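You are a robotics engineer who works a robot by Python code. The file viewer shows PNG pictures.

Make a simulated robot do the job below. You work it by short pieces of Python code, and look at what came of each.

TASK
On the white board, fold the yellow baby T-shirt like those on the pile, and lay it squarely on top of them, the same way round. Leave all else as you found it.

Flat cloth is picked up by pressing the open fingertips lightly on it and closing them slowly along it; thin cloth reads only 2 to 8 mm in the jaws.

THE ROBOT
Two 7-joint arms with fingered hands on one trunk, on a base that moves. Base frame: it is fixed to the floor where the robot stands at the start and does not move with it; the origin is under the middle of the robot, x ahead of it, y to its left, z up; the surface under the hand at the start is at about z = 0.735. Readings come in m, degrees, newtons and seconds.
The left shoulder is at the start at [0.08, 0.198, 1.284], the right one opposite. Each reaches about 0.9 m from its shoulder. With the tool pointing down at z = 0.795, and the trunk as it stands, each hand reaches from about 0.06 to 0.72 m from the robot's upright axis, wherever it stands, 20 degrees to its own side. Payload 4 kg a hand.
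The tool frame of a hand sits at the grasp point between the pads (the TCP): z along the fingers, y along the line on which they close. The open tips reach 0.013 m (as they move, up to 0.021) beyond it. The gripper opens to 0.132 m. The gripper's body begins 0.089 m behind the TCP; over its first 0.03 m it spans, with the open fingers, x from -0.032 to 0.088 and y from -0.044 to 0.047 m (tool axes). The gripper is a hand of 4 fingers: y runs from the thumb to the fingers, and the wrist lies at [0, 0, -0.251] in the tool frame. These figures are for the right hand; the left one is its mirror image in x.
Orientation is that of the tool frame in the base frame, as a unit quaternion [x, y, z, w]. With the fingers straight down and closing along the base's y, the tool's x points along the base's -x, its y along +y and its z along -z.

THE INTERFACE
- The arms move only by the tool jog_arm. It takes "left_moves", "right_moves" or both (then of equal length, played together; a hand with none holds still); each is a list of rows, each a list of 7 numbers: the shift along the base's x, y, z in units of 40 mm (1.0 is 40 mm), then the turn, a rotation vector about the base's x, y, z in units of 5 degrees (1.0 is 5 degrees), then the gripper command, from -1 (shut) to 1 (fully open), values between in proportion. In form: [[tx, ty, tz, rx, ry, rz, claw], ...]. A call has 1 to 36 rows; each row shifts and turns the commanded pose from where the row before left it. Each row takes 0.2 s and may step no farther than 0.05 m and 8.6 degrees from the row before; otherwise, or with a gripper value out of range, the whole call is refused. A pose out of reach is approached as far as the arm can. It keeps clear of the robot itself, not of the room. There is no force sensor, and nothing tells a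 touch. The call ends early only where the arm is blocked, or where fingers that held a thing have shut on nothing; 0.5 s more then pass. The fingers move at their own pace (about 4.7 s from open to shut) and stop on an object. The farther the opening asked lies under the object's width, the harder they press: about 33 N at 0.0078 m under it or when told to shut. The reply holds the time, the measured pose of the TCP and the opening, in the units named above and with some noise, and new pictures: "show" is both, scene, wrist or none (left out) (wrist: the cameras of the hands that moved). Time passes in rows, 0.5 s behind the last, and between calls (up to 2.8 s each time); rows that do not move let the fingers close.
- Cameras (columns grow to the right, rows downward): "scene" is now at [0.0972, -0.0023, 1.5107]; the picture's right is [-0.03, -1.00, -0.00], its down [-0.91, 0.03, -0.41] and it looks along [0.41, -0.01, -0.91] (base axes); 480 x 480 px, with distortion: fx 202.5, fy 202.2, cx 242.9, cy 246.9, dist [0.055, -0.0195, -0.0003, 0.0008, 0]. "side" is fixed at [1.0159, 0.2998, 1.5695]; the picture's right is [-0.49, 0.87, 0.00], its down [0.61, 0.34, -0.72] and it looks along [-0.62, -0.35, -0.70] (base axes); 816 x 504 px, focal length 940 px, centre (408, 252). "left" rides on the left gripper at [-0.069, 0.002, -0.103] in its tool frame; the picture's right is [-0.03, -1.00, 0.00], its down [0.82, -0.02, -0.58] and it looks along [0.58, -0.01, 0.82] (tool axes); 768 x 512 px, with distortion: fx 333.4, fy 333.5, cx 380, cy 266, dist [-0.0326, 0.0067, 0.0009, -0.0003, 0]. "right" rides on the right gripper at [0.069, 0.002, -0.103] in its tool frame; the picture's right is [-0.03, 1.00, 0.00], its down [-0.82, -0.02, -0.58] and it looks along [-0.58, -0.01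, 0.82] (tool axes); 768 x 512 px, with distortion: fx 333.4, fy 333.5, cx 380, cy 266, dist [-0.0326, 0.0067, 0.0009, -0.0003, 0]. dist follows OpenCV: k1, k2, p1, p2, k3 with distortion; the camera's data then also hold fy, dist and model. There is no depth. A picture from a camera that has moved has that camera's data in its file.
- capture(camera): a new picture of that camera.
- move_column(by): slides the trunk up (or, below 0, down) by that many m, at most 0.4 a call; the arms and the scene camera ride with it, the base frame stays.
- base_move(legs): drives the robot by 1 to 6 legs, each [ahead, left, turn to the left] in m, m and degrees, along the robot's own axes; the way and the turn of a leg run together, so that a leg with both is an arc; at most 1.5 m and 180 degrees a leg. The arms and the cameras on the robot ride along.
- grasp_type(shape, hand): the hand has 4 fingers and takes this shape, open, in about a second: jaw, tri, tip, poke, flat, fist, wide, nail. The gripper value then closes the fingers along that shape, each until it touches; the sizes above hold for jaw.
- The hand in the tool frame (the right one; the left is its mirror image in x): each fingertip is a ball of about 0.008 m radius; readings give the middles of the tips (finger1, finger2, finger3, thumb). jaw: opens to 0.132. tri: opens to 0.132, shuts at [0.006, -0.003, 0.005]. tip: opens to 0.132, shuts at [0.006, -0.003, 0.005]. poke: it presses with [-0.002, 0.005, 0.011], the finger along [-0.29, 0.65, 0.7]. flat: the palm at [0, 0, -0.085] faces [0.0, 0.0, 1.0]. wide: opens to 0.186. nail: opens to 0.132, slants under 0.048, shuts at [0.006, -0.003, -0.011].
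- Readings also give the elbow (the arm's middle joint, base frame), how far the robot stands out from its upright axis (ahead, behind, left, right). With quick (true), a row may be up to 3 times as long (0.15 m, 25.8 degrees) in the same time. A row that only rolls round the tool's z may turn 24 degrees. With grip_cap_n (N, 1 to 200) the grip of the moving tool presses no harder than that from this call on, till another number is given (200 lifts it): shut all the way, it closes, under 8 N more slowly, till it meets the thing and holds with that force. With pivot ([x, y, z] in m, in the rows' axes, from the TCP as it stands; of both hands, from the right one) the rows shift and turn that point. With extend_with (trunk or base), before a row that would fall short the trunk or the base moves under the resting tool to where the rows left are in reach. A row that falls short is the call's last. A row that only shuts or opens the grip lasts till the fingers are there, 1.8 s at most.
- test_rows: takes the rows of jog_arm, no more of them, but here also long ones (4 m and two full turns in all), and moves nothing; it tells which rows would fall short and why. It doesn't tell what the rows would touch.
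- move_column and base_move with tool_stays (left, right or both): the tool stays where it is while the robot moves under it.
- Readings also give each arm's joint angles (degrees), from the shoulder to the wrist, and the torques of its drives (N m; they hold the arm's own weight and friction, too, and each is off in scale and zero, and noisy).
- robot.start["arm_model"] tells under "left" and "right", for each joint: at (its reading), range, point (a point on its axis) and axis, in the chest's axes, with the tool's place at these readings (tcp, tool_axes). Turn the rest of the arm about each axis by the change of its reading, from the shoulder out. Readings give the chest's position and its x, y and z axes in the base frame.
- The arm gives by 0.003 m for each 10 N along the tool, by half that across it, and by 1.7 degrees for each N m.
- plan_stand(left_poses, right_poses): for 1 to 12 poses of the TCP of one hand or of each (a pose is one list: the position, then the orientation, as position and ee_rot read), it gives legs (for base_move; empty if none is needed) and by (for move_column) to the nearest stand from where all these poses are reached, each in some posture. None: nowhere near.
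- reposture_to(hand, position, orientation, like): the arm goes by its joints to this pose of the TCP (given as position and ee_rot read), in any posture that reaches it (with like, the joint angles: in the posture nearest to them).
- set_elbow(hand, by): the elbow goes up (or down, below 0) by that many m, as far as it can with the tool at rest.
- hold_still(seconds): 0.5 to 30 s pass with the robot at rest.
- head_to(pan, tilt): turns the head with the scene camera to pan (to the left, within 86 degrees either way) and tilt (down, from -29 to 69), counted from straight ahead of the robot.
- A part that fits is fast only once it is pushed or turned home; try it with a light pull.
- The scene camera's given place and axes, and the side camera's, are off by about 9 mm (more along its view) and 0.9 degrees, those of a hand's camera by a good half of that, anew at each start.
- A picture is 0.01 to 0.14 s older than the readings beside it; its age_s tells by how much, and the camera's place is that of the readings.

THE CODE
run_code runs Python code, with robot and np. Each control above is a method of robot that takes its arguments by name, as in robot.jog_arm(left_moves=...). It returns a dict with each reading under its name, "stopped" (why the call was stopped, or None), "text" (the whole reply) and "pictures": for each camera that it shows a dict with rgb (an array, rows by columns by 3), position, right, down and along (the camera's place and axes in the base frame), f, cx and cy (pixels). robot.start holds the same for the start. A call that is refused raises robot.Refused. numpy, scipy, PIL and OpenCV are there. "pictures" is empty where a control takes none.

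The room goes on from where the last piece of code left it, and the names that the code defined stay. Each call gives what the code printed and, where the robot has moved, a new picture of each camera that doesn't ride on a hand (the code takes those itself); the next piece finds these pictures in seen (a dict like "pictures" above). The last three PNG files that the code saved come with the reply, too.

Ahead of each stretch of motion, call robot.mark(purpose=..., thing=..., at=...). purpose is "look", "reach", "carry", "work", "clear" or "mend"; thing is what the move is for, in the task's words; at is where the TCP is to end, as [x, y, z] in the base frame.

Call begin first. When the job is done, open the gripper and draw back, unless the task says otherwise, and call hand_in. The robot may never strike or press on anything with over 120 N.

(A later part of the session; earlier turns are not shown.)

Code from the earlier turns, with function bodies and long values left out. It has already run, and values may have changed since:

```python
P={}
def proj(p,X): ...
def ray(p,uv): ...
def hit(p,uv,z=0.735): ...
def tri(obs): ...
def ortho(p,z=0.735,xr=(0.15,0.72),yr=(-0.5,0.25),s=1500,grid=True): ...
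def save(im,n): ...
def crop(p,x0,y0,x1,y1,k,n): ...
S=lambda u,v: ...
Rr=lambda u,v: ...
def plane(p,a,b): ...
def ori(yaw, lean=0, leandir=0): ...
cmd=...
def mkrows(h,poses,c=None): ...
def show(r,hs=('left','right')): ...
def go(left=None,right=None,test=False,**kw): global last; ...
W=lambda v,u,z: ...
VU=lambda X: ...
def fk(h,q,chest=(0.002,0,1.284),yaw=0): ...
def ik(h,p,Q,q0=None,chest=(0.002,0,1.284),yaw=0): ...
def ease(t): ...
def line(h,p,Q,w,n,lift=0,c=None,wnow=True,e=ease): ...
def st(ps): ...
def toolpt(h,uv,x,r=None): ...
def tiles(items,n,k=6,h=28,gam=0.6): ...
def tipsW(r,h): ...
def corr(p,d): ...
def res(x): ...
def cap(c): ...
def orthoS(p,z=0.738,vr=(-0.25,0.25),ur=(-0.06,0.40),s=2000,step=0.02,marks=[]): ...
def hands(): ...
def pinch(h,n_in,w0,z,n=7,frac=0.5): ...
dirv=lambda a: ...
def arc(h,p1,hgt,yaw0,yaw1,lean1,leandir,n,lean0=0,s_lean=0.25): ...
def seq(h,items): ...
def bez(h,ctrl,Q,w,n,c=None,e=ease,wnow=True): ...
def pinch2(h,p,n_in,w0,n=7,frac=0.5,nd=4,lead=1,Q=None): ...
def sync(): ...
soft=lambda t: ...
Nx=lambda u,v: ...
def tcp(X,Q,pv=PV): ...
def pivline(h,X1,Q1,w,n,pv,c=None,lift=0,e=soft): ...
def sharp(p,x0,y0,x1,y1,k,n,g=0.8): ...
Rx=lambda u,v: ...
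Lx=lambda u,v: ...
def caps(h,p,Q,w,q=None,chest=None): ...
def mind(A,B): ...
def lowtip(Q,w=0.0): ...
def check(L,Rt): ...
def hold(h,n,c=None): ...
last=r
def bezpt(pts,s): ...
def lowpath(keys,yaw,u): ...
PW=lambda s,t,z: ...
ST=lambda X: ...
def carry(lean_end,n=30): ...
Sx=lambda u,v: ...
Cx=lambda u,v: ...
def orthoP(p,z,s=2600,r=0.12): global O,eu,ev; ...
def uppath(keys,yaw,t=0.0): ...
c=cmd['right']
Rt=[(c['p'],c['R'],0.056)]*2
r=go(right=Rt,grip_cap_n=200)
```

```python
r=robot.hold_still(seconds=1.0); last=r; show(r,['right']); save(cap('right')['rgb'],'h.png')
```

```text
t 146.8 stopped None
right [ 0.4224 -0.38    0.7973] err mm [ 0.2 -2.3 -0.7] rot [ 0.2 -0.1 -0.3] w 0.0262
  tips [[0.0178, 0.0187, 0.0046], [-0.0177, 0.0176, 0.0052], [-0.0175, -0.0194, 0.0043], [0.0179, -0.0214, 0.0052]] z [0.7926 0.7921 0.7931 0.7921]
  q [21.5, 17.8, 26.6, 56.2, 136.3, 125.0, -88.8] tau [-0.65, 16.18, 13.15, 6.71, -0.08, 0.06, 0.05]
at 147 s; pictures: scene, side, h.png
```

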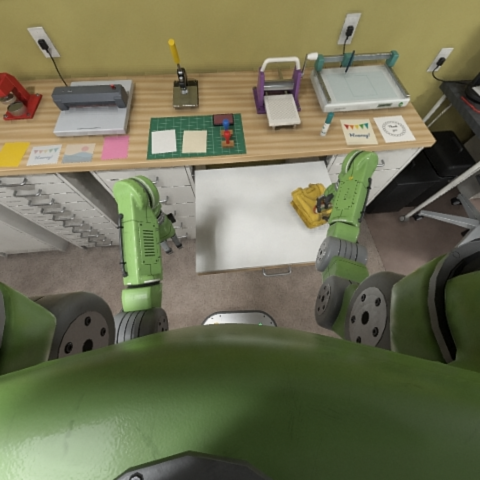

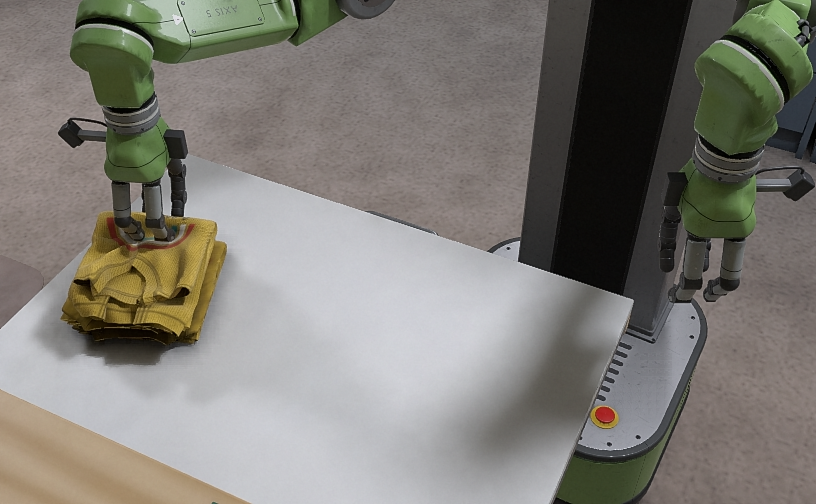

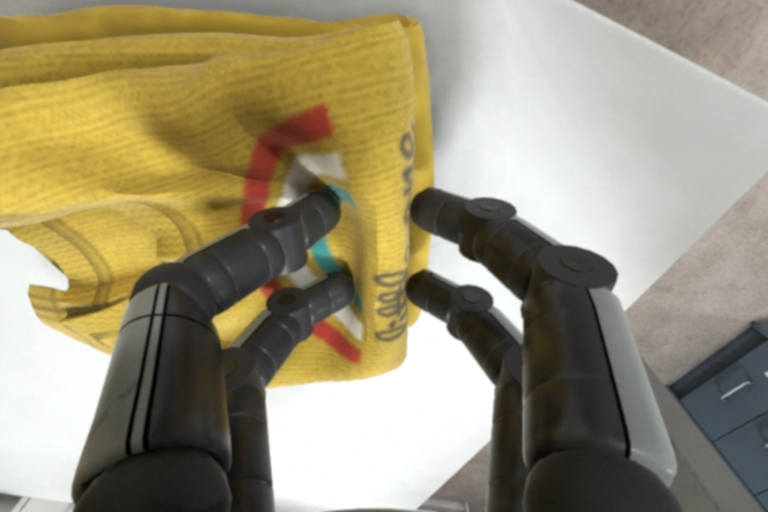

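```python
import inspect
p=cap('side'); sharp(p,20,130,300,380,4,'a.png')
p=cap('scene'); sharp(p,270,150,370,250,9,'b.png')
p=cap('right'); save(p['rgb'],'c.png')
```

```text
at 147 s; pictures: a.png, b.png, c.png
```

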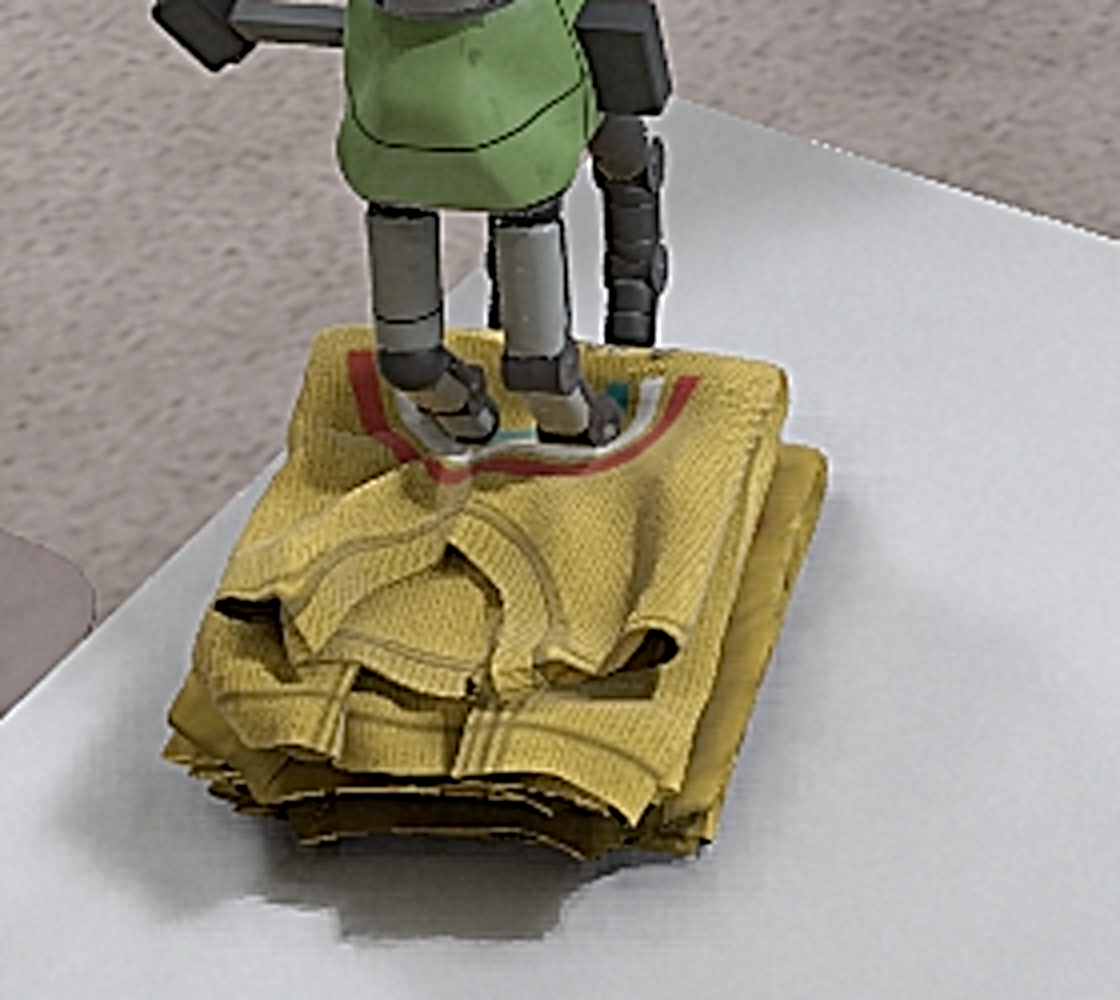

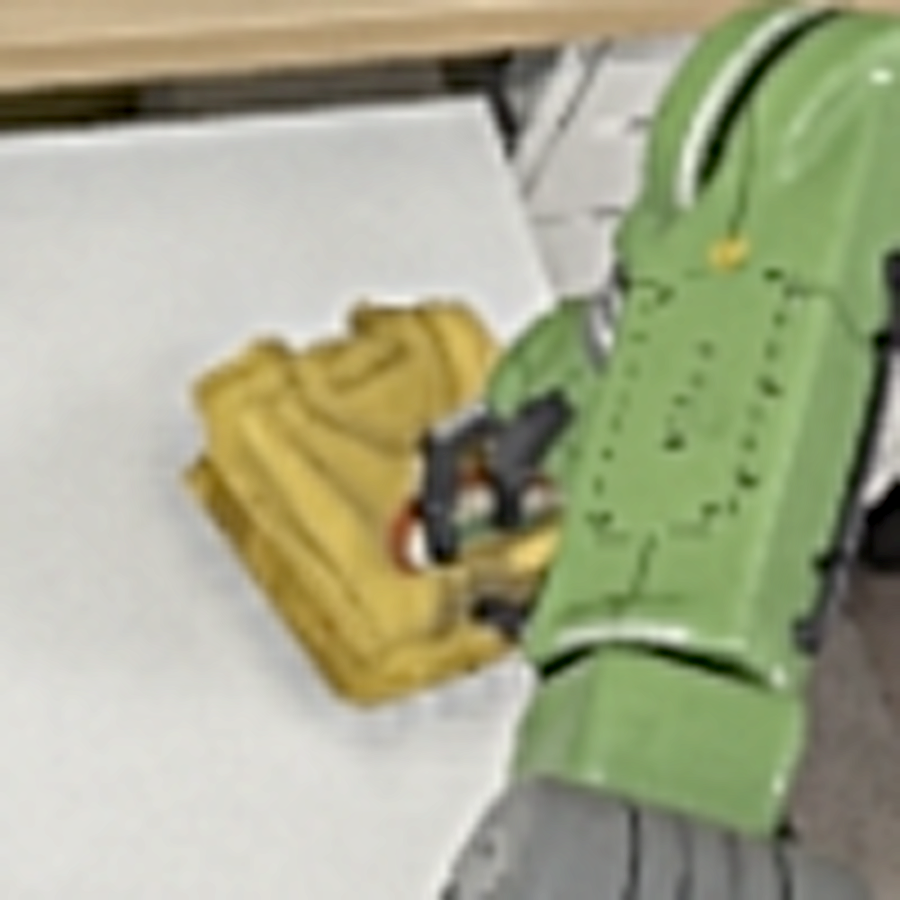

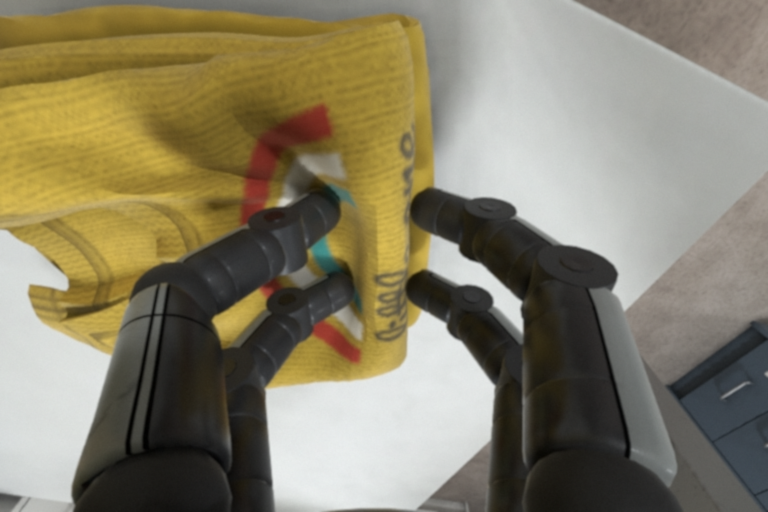

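```python
sync()
p0=cmd['right']['p'].copy(); Qv=ori(113.8)
robot.mark(purpose='clear',thing='yellow baby T-shirt',at=list(p0+[0,0,0.008]))
r=go(right=line('right',p0+[0,0,0.008],Qv,0.06,5))
print(r['text'][:600])
p=cap('side'); sharp(p,20,130,300,380,4,'a.png')
p=cap('right'); save(p['rgb'],'c.png')
```

```text
t 148.2 stopped None
right [ 0.4225 -0.3798  0.8058] err mm [0.1 0.2 0.5] rot [-0.4 -0.2  0.2] w 0.0605
  tips [[0.0187, 0.0363, 0.0058], [-0.0187, 0.038, 0.0047], [-0.0182, -0.0401, 0.005], [0.0182, -0.0375, 0.005]] z [0.8001 0.801  0.8007 0.8009]
  q [21.3, 17.2, 28.1, 56.5, 134.7, 126.9, -90.2] tau [-0.57, 16.61, 13.57, 7.2, -0.1, 0.03, 0.07]
clock: 148.2
left_position: [0.2721, 0.2207, 0.8708]
left_ee_rot: [0.866, -0.5, -0.001, 0.001]
left_gripper_width: 0.0272
left_shape: jaw
left_fingertips: [[-0.0182, 0.0208, 0.0052], [0.018, 0.0211, 0.0047], [0.0181, -0.0206, 0.0051], [-0.0179, -0.0209, 0.0051]]
left_joint angles: [4.2, -40.9, 79.0, 73.0, 122.7, 144.6, -31.8]
left_joint torques: [-0.39, 3.71, 10.33, 5.27, 0.06, -0.02, 0.12]
left_elbow: [-0.026, 0.199, 1.047]
right_position: [0.4225, -0.3798, 0.8058]
right_ee_rot: [0.839, -0.545, 0.003, 0.002]
right_gripper_width: 0.0605
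right_shape: jaw
right_fingertips: [[0.0187, 0.0363, 0.00
at 148 s; pictures: scene, side, a.png, c.png
```

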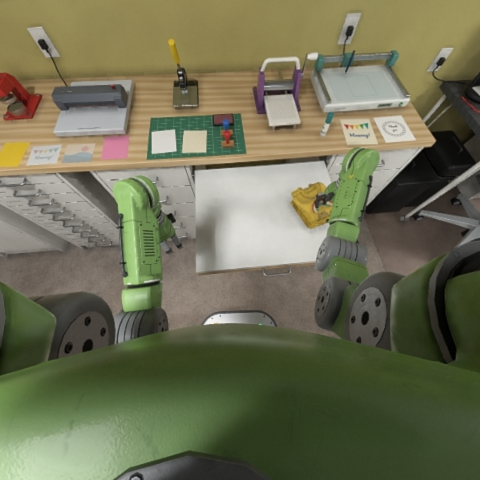

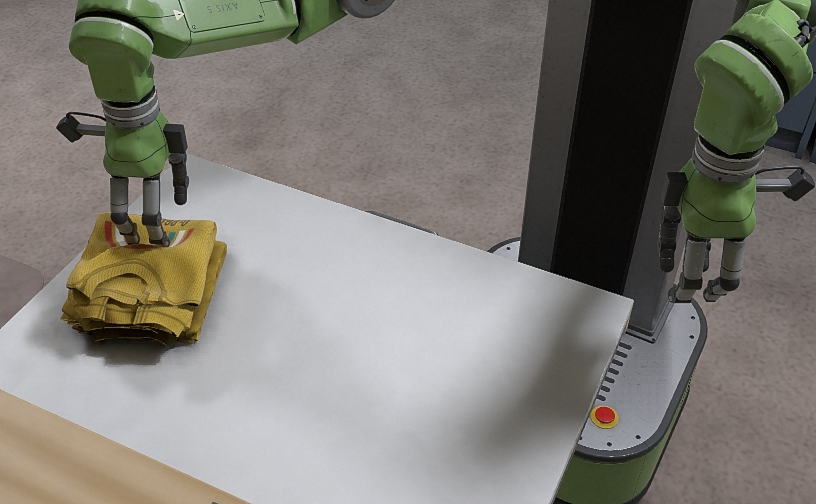

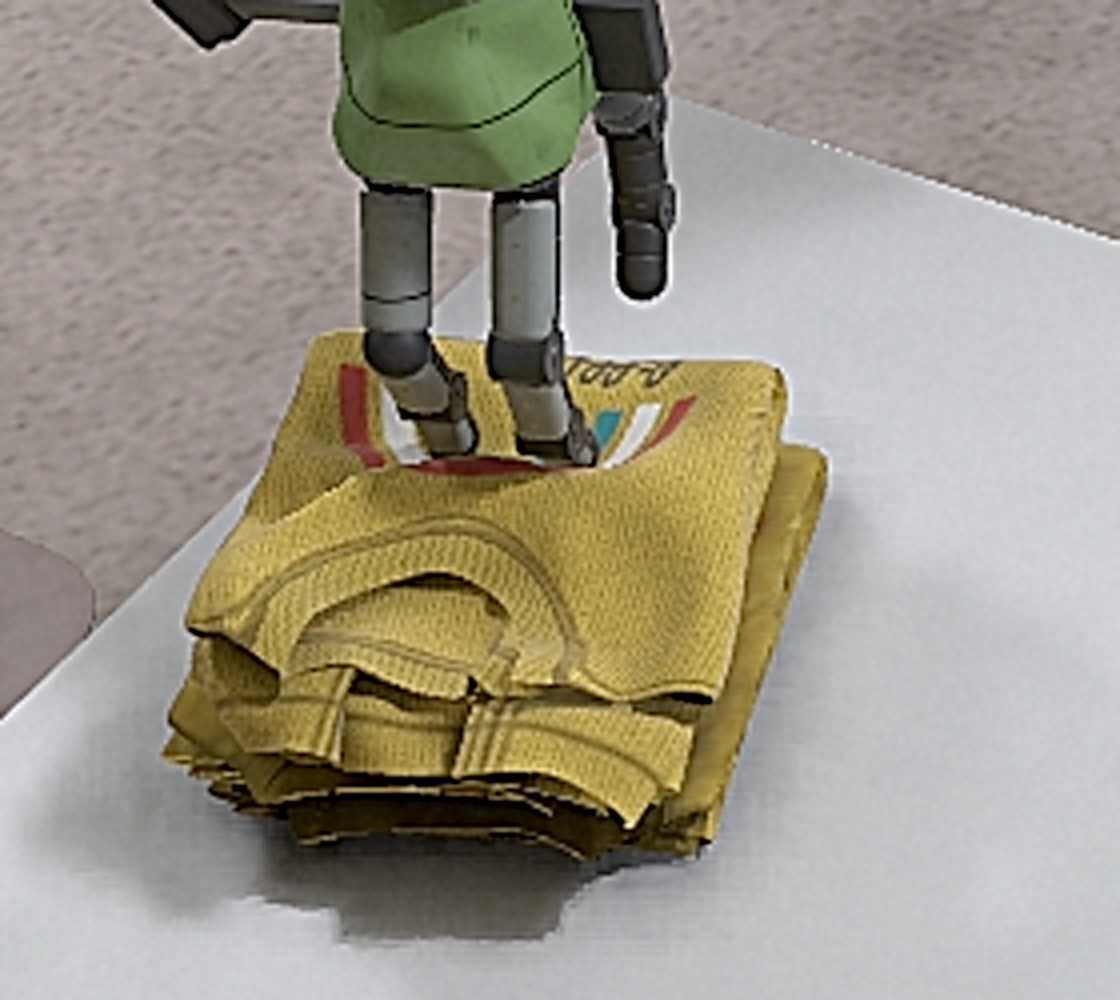

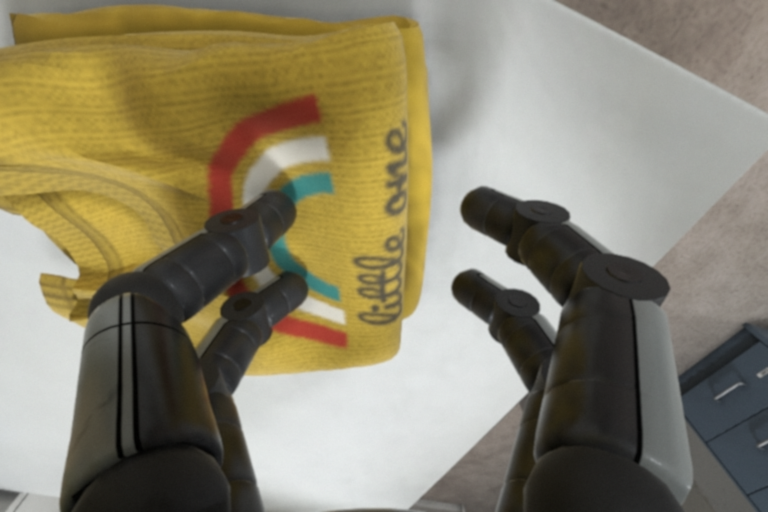

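```python
p=cap('scene'); sharp(p,280,165,360,245,12,'b.png')
ps=cap('side')
im=orthoP(ps,0.80); save(im,'a.png')
im=orthoP(P['right'],0.80); save(im,'c.png')
print([ST(x) for x in tipsW(last,'right')])
```

```text
[array([-0.1064, -0.019 ]), array([-0.1072,  0.0184]), array([-0.0292,  0.0161]), array([-0.0326, -0.0202])]
at 148 s; pictures: b.png, a.png, c.png
```

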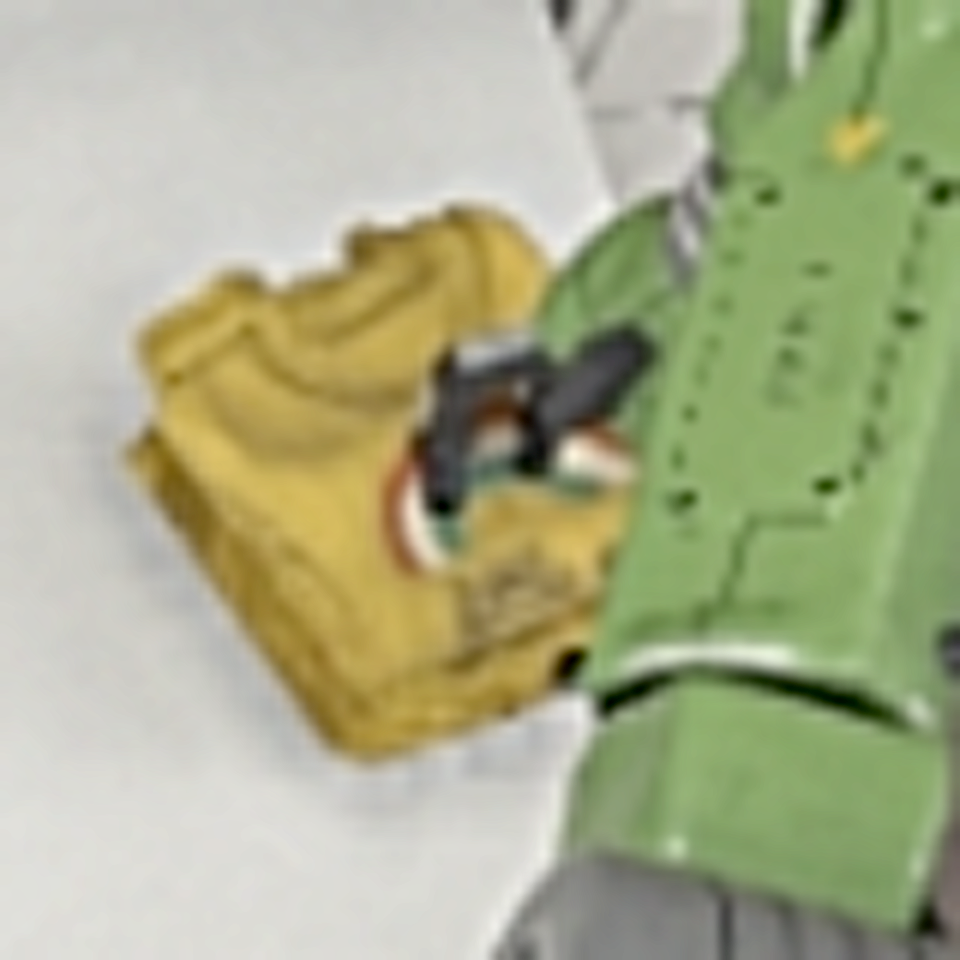

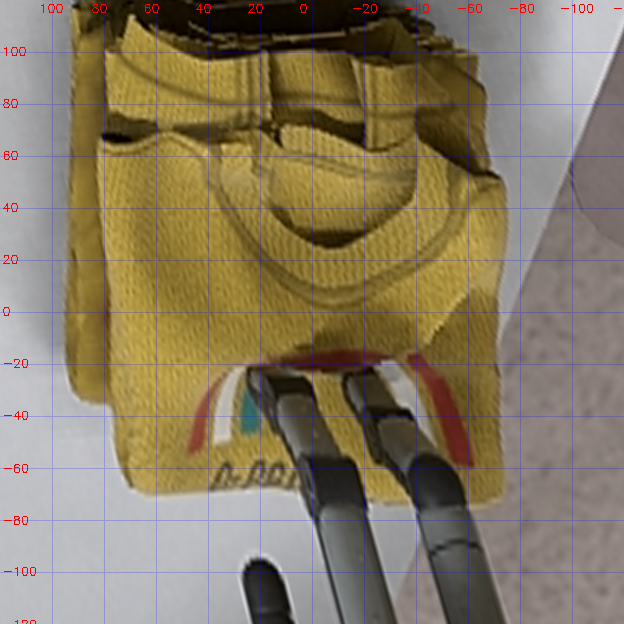

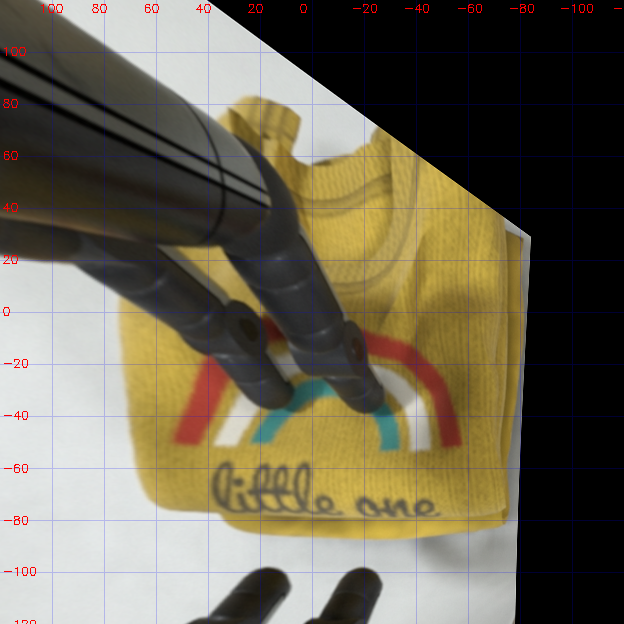

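```python
ch=np.array(last['chest position']); q0=np.array(last['right_joint angles'])
for yw in (113.8,70,25.3):
  for s,t in ((0.0,0),(0.03,0),(0.05,0),(0.07,0),(0.05,-0.05),(0.05,0.05),(-0.07,-0.05),(-0.07,0.05)):
    q,e,a=ik('right',PW(s,t,0.80),ori(yw),q0,ch,0.2); print(yw,s,t,np.round(q),round(e,1),round(a,1))
```

```text
113.8 0.0 0 [ 16.  34.  16.  44. 141. 116. -78.] 0.0 0.0
113.8 0.03 0 [ 14.  43.  10.  37. 145. 109. -73.] 0.0 0.0
113.8 0.05 0 [ 13.  52.   3.  31. 148. 103. -69.] 0.0 0.0
113.8 0.07 0 [ 12.  69. -12.  19. 154.  90. -62.] 1.0 0.4
113.8 0.05 -0.05 [ 17.  69. -12.  19. 155.  87. -65.] 6.4 2.8
113.8 0.05 0.05 [  9.  37.  14.  42. 143. 114. -70.] 0.0 0.0
113.8 -0.07 -0.05 [ 25.  29.  20.  47. 140. 119. -89.] 0.0 0.0
113.8 -0.07 0.05 [ 17.   9.  32.  63. 132. 131. -88.] 0.0 0.0
70 0.0 0 [ 16.  35.  14.  46. 141. 117. -35.] 0.0 0.0
70 0.03 0 [ 14.  44.   8.  39. 145. 110. -29.] 0.0 0.0
70 0.05 0 [ 13.  52.   2.  32. 148. 103. -25.] 0.0 0.0
70 0.07 0 [ 12.  69. -12.  19. 154.  90. -18.] 1.0 0.5
70 0.05 -0.05 [ 17.  69. -12.  19. 155.  87. -22.] 6.4 2.8
70 0.05 0.05 [  9.  38.  11.  44. 142. 114. -26.] 0.0 0.0
70 -0.07 -0.05 [ 25.  30.  17.  50. 139. 120. -45.] 0.0 0.0
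70 -0.07 0.05 [ 17.  11.  26.  68. 131. 133. -46.] 0.0 0.0
25.3 0.0 0 [ 16.  36.  11.  48. 141. 117.   9.] 0.0 0.0
25.3 0.03 0 [ 14.  44.   6.  40. 144. 110.  15.] 0.0 0.0
25.3 0.05 0 [ 13.  52.   1.  33. 148. 104.  20.] 0.0 0.0
25.3 0.07 0 [ 12.  69. -12.  19. 154.  90.  27.] 1.0 0.5
25.3 0.05 -0.05 [ 17.  69. -12.  19. 155.  87.  23.] 6.4 2.8
25.3 0.05 0.05 [  9.  39.   9.  45. 142. 115.  18.] 0.0 0.0
25.3 -0.07 -0.05 [ 25.  31.  14.  52. 139. 120.  -1.] 0.0 0.0
25.3 -0.07 0.05 [ 17.  13.  22.  71. 130. 134.  -2.] 0.0 0.0
at 148 s; pictures: none, as the robot has not moved
```

```python
Qs=ori(25.3)
p0=cmd['right']['p'].copy()
tgt=PW(0.015,-0.002,0.845)
robot.mark(purpose='reach',thing='yellow baby T-shirt (shoulders, to smooth it)',at=list(tgt))
a=line('right',p0+[0,0,0.028],Qv,0.062,3,e=lambda s:s*(0.5+0.5*s))
b=bez('right',[a[-1][0]+[0,0,0.018],tgt+[0,0,0.01],tgt],Qs,0.075,8,c=st(a),e=soft,wnow=False)
r=go(right=a+b)
p=cap('side'); sharp(p,20,150,300,380,4,'a.png')
p=cap('scene'); sharp(p,280,165,360,245,12,'b.png')
p=cap('right'); save(p['rgb'],'c.png')
```

```text
Traceback (most recent call last):
  File "code84", line 7, in <module>
    r=go(right=a+b)
  File "code6", line 28, in go
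    r=robot.jog_arm(**a,**kw); last=r
Refused: row 5 steps farther than a row can; nothing moved
at 148 s; pictures: scene, side
```

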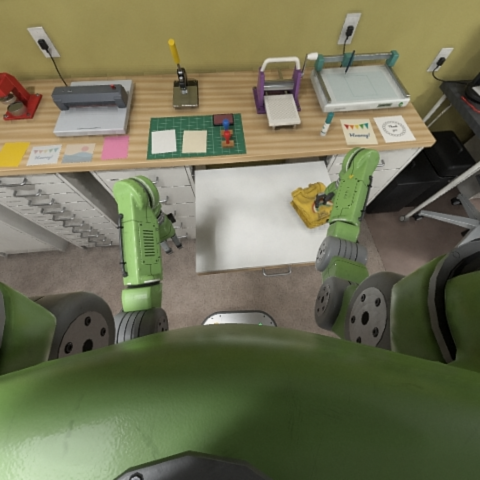

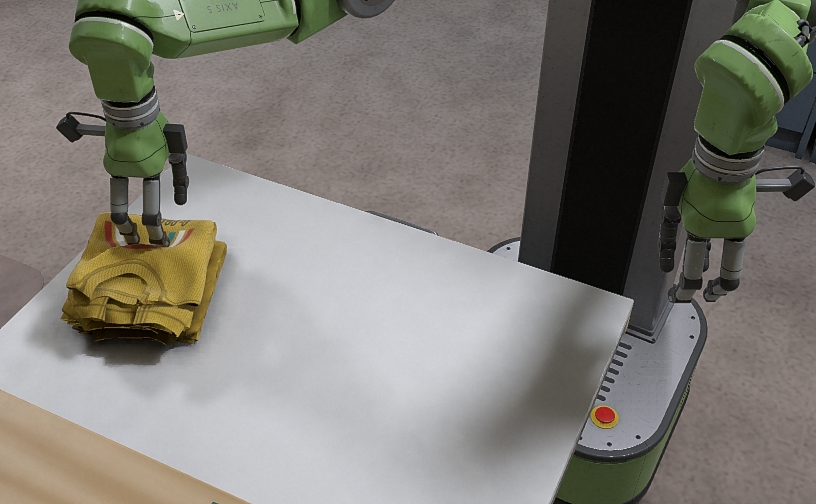

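```python
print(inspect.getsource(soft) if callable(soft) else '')
a=line('right',p0+[0,0,0.028],Qv,0.062,3,e=lambda s:s*(0.5+0.5*s))
b=bez('right',[a[-1][0]+[0,0,0.018],tgt+[0,0,0.01],tgt],Qs,0.075,13,c=st(a),e=soft,wnow=False)
rows=mkrows('right',a+b); print(max(np.linalg.norm(x[3:6])*5 for x in rows))
if max(np.linalg.norm(x[3:6])*5 for x in rows)>8.55:
    b=bez('right',[a[-1][0]+[0,0,0.018],tgt+[0,0,0.01],tgt],Qs,0.075,15,c=st(a),e=soft,wnow=False)
r=go(right=a+b)
p=cap('side'); sharp(p,20,150,300,380,4,'a.png')
p=cap('scene'); sharp(p,280,165,360,245,12,'b.png')
p=cap('right'); save(p['rgb'],'c.png')
```

```text
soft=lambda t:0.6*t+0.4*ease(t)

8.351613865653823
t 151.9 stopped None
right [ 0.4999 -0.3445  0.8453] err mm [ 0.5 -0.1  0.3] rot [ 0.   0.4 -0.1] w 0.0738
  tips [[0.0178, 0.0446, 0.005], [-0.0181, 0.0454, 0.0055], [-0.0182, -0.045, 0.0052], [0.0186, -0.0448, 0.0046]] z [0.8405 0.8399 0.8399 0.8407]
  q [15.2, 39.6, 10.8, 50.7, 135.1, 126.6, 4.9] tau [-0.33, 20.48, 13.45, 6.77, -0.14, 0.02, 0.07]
at 152 s; pictures: scene, side, a.png, b.png, c.png
```

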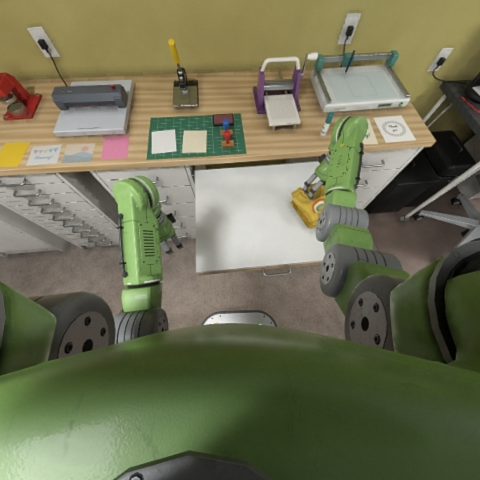

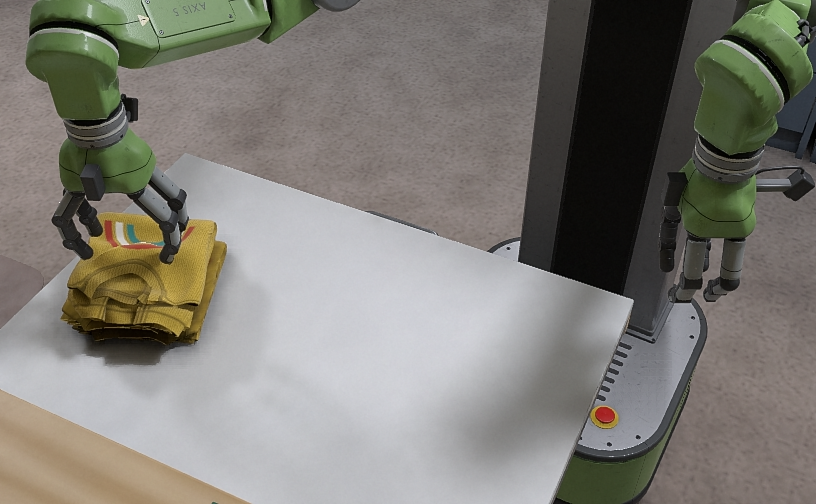

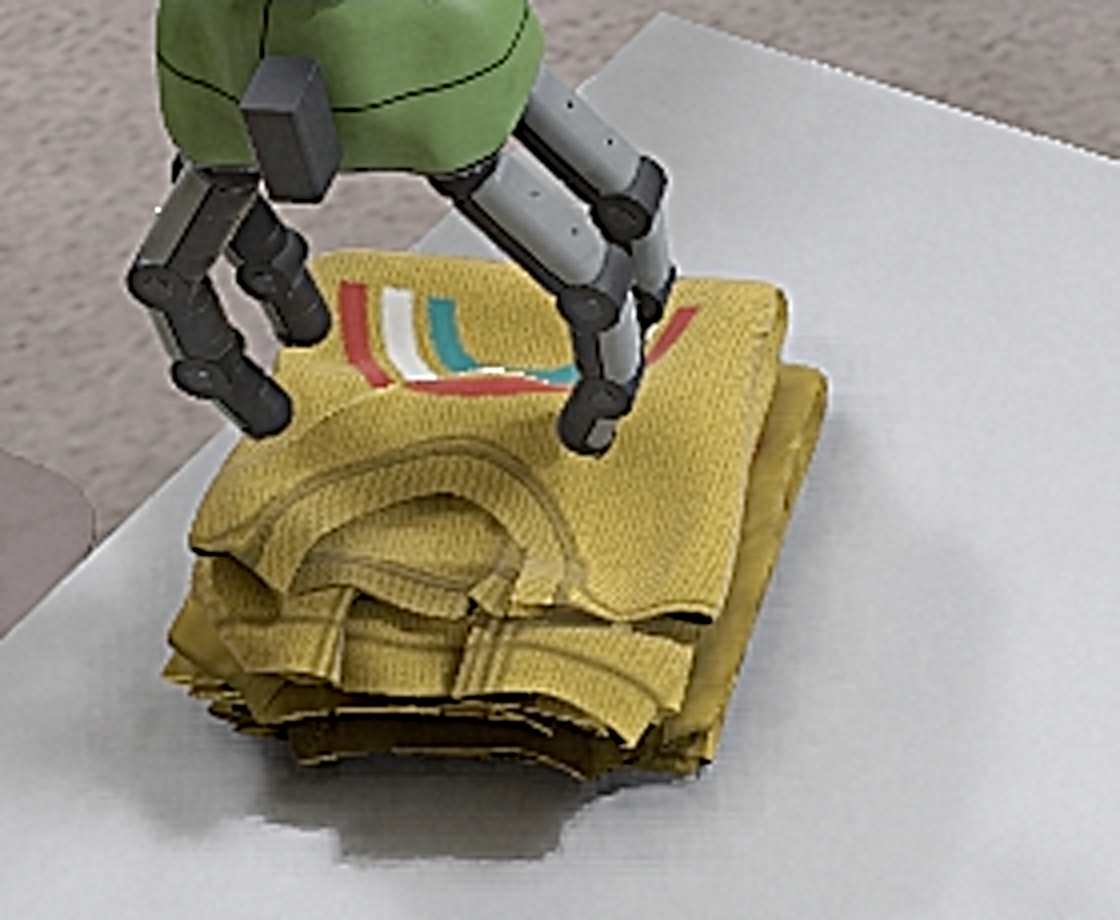

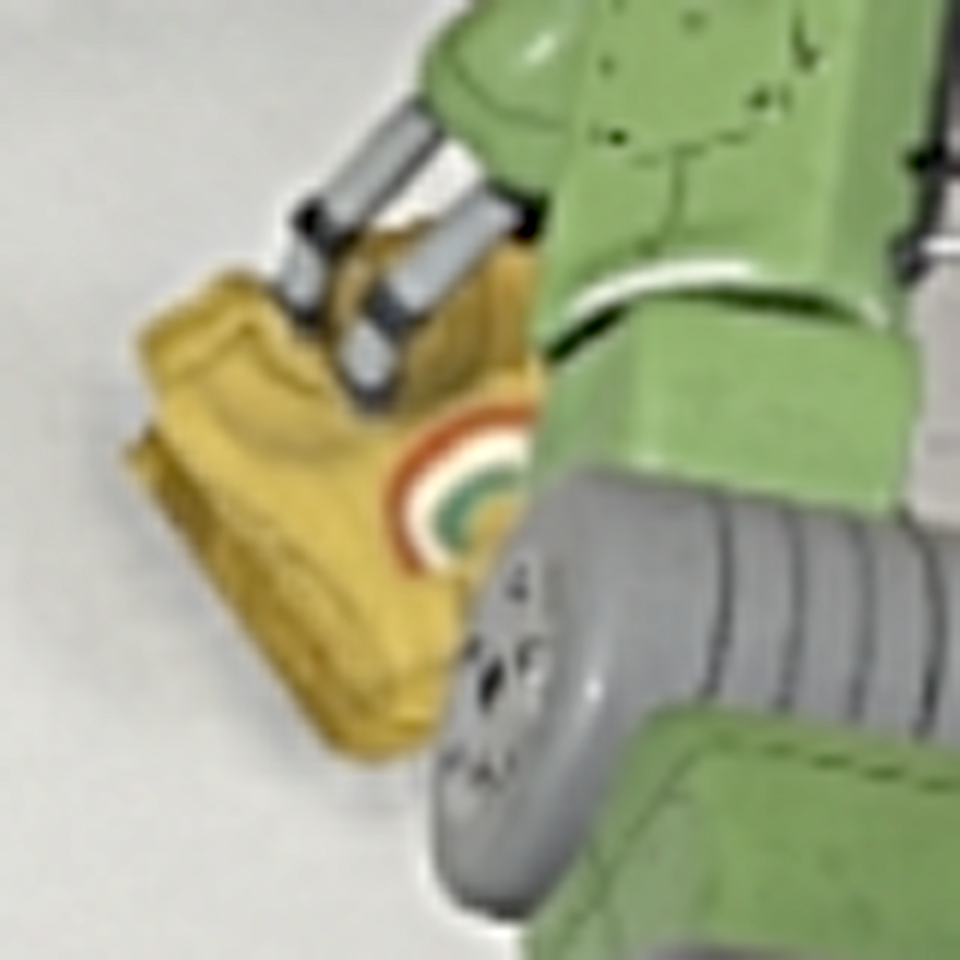

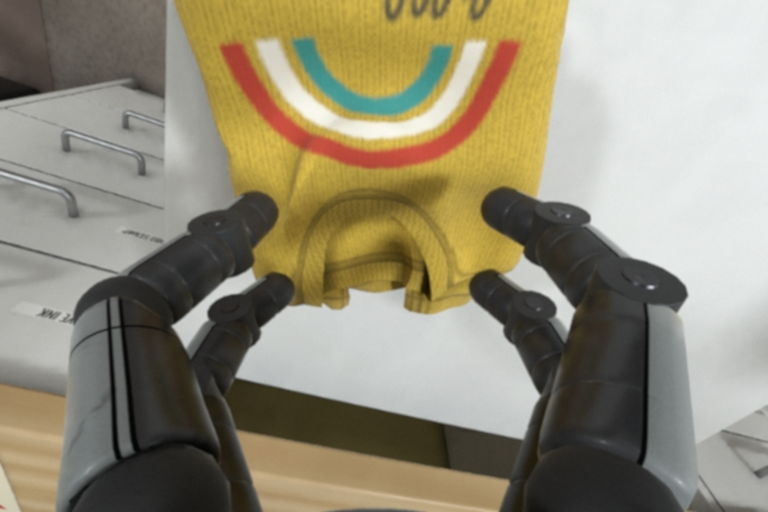

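```python
S=lambda x,y:(20+x/4-0.375,150+y/4-0.375)
pairs={'red -t':((352,285),(232,45)),'red +t':((690,310),(509,42)),'teal -t':((442,300),(302,40)),'white -t':((397,290),(268,40)),'collar outer':((455,440),(372,190)),'collar inner':((445,495),(365,221)),
'hem +t inner corner':((455,695),(405,310)),'hem -t inner':((335,680),(350,306)),'shoulder+t':((712,615),(520,262)),'shoulder-t':((190,545),(252,275)),'neck+t':((580,585),(456,285))}
for k,(s_,w_) in pairs.items():
    X,e=tri([(P['side'],S(*s_)),(P['right'],w_)]); print(k,np.round(ST(X)*1000),round(X[2],4),e)
sharp(P['right'],200,120,560,340,3,'c.png')
save(orthoP(P['right'],0.805),'a.png')
```

```text
red -t [-53. -55.] 0.8057 [array([0.3, 0.1]), array([-0.8,  0.2])]
red +t [-52.  47.] 0.8031 [array([-0.2,  0.1]), array([ 0.7, -0.5])]
teal -t [-54. -30.] 0.8005 [array([-0.3, -0. ]), array([ 0.9, -0.3])]
white -t [-54. -42.] 0.8036 [array([0.2, 0. ]), array([-0.7,  0.2])]
collar outer [ 6. -7.] 0.8023 [array([ 1.1, -0.1]), array([-2.4,  0.9])]
collar inner [23. -9.] 0.7975 [array([-1.3,  0. ]), array([ 2.7, -1. ])]
hem +t inner corner [92. 13.] 0.7905 [array([-0.5,  0. ]), array([ 0.8, -0.3])]
hem -t inner [ 88. -22.] 0.7899 [array([-0.7, -0.1]), array([ 1.2, -0.4])]
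shoulder+t [56. 78.] 0.79 [array([ 0.9, -0.3]), array([-1.7,  0.6])]
shoulder-t [ 53. -72.] 0.8031 [array([-1.2, -0.4]), array([ 2.5, -0.8])]
neck+t [61. 41.] 0.8034 [array([-1.6,  0.3]), array([ 3., -1.])]
at 152 s; pictures: c.png, a.png
```

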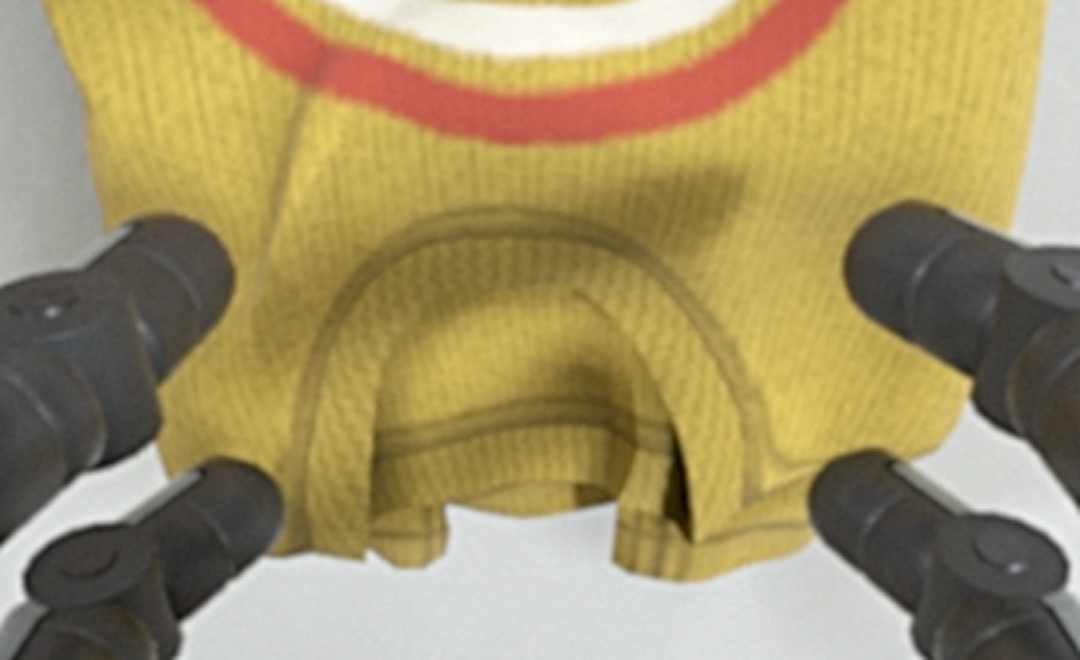

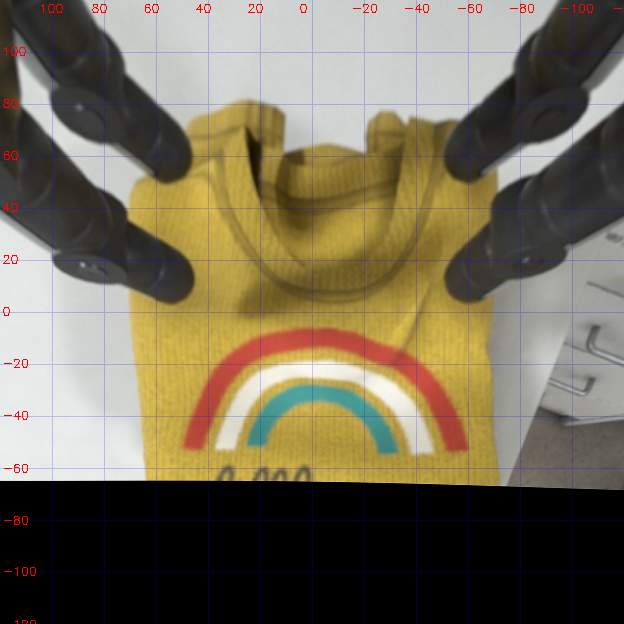

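```python
robot.mark(purpose='work',thing='yellow baby T-shirt (draw the top half flush with the hem)',at=list(PW(0.033,-0.002,0.805)))
a=line('right',PW(0.015,-0.002,0.805),Qs,0.075,5)
b=line('right',PW(0.033,-0.002,0.805),Qs,0.075,6,c=st(a),e=soft)
r=go(right=a+b)
p=cap('side'); sharp(p,20,150,300,380,4,'a.png')
p=cap('right'); save(p['rgb'],'c.png'); save(orthoP(P['right'],0.797),'b.png')
```

```text
t 154.5 stopped None
right [ 0.5155 -0.3365  0.8051] err mm [-0.2  0.2  0.1] rot [ 0.   0.5 -0.1] w 0.0748
  tips [[0.0178, 0.0446, 0.005], [-0.0181, 0.0454, 0.0055], [-0.0184, -0.046, 0.0057], [0.0186, -0.0448, 0.0046]] z [0.8004 0.7996 0.7991 0.8005]
  q [14.0, 46.8, 2.3, 42.4, 143.4, 112.1, 14.3] tau [-0.69, 22.49, 13.62, 6.73, 0.01, -0.06, 0.09]
at 154 s; pictures: scene, side, a.png, c.png, b.png
```

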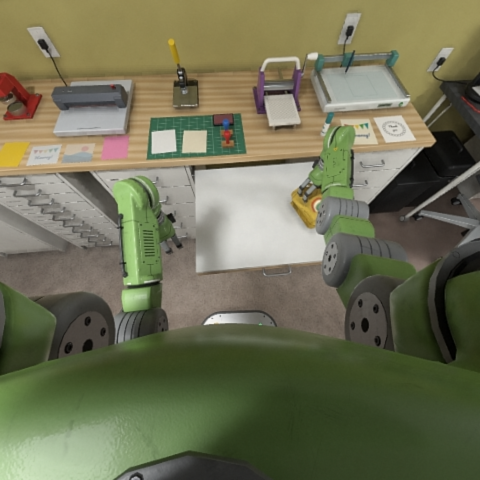

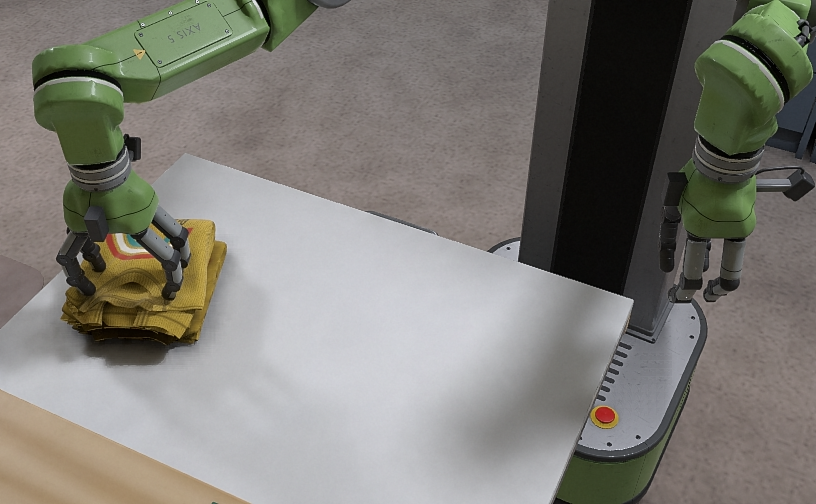

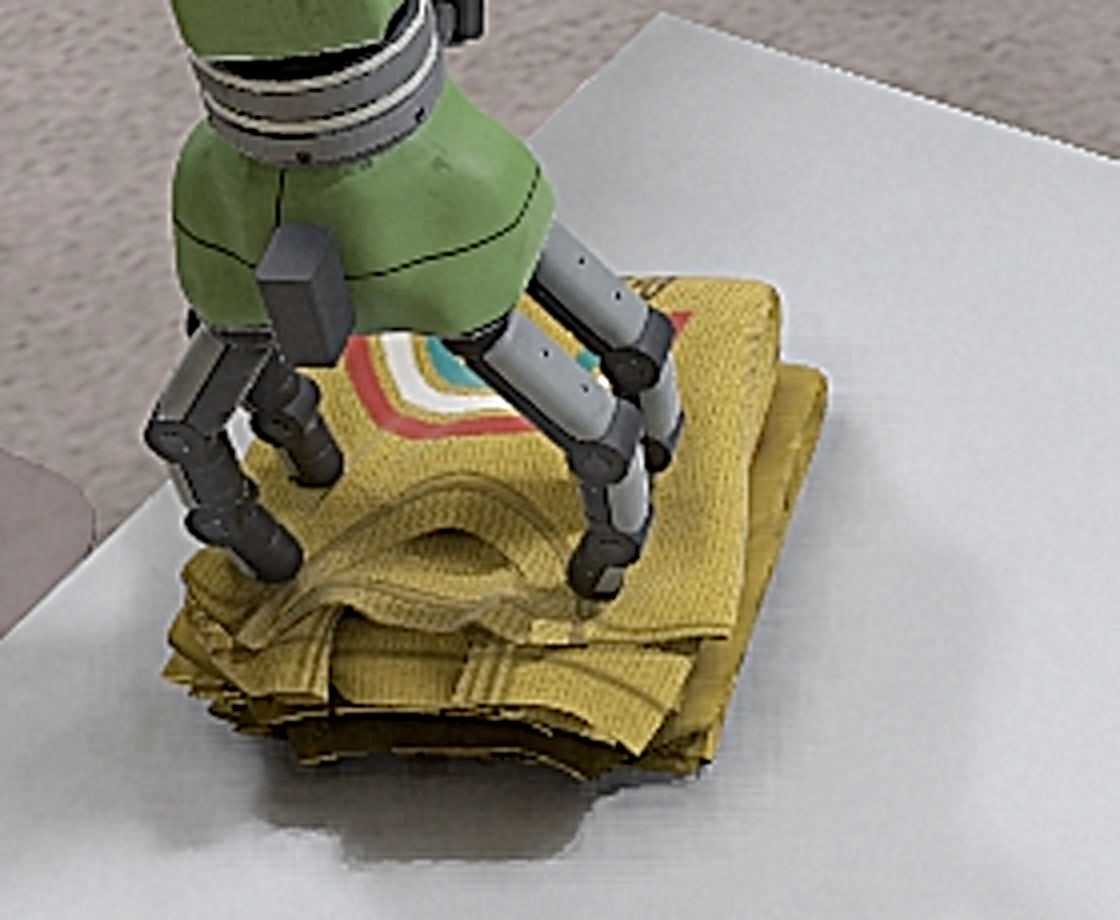

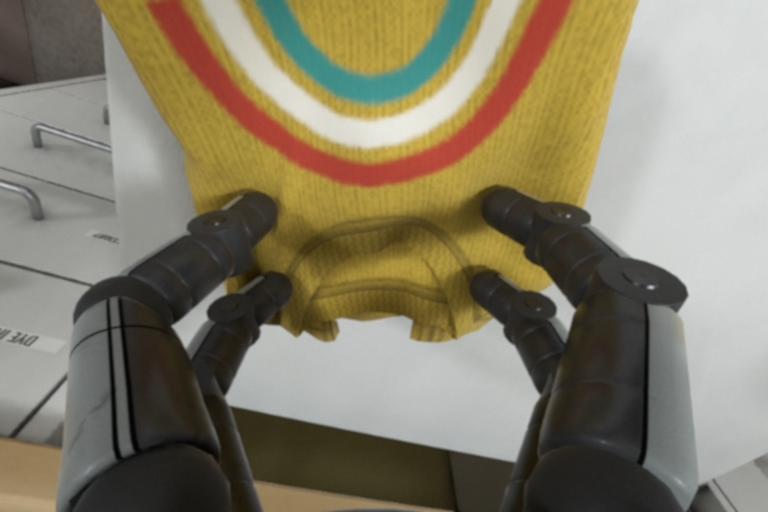

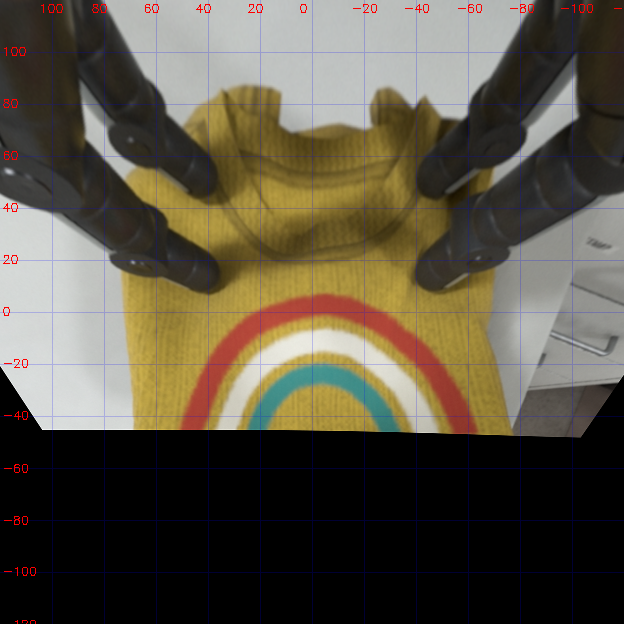

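```python
robot.mark(purpose='work',thing='yellow baby T-shirt (press the shoulders flat)',at=list(PW(0.037,-0.002,0.797)))
a=line('right',PW(0.037,-0.002,0.801),Qs,0.075,2,e=lambda s:s)
b=line('right',PW(0.037,-0.002,0.797),Qs,0.075,2,c=st(a),e=lambda s:s)
r=go(right=a+b)
p=cap('side'); sharp(p,20,150,300,380,4,'a.png')
robot.mark(purpose='reach',thing='yellow baby T-shirt (fold end, to press it flat)',at=list(PW(-0.045,-0.002,0.842)))
a=line('right',PW(0.037,-0.002,0.826),Qs,0.075,3,e=lambda s:s*(0.5+0.5*s))
b=bez('right',[PW(0.037,-0.002,0.85),PW(-0.03,-0.002,0.85),PW(-0.045,-0.002,0.842)],Qs,0.092,6,c=st(a),e=soft,wnow=False)
r=go(right=a+b)
p=cap('side'); sharp(p,20,150,300,380,4,'b.png')
p=cap('right'); save(p['rgb'],'c.png')
```

```text
t 155.5 stopped None
right [ 0.5193 -0.3352  0.7994] err mm [-0.  -0.2  2.4] rot [-0.1  0.3 -0.1] w 0.0745
  tips [[0.0178, 0.0446, 0.005], [-0.0181, 0.0454, 0.0055], [-0.0195, -0.046, 0.0046], [0.0186, -0.0448, 0.0046]] z [0.7946 0.7939 0.7946 0.7949]
  q [13.8, 48.9, 0.5, 39.9, 145.0, 108.8, 16.2] tau [-1.18, 19.45, 11.6, 5.84, 0.12, -0.02, 0.07]
t 157.9 stopped None
right [ 0.4453 -0.37    0.8413] err mm [ 0.1  0.  -0.7] rot [ 0.1  0.4 -0. ] w 0.0911
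  tips [[0.0182, 0.0534, 0.0061], [-0.0177, 0.0542, 0.0053], [-0.0178, -0.054, 0.006], [0.0185, -0.0545, 0.004]] z [0.8356 0.8362 0.8349 0.8371]
  q [19.5, 25.7, 20.2, 60.7, 128.8, 136.2, -5.8] tau [-0.93, 18.84, 13.69, 6.85, -0.17, 0.19, 0.05]
at 158 s; pictures: scene, side, a.png, b.png, c.png
```

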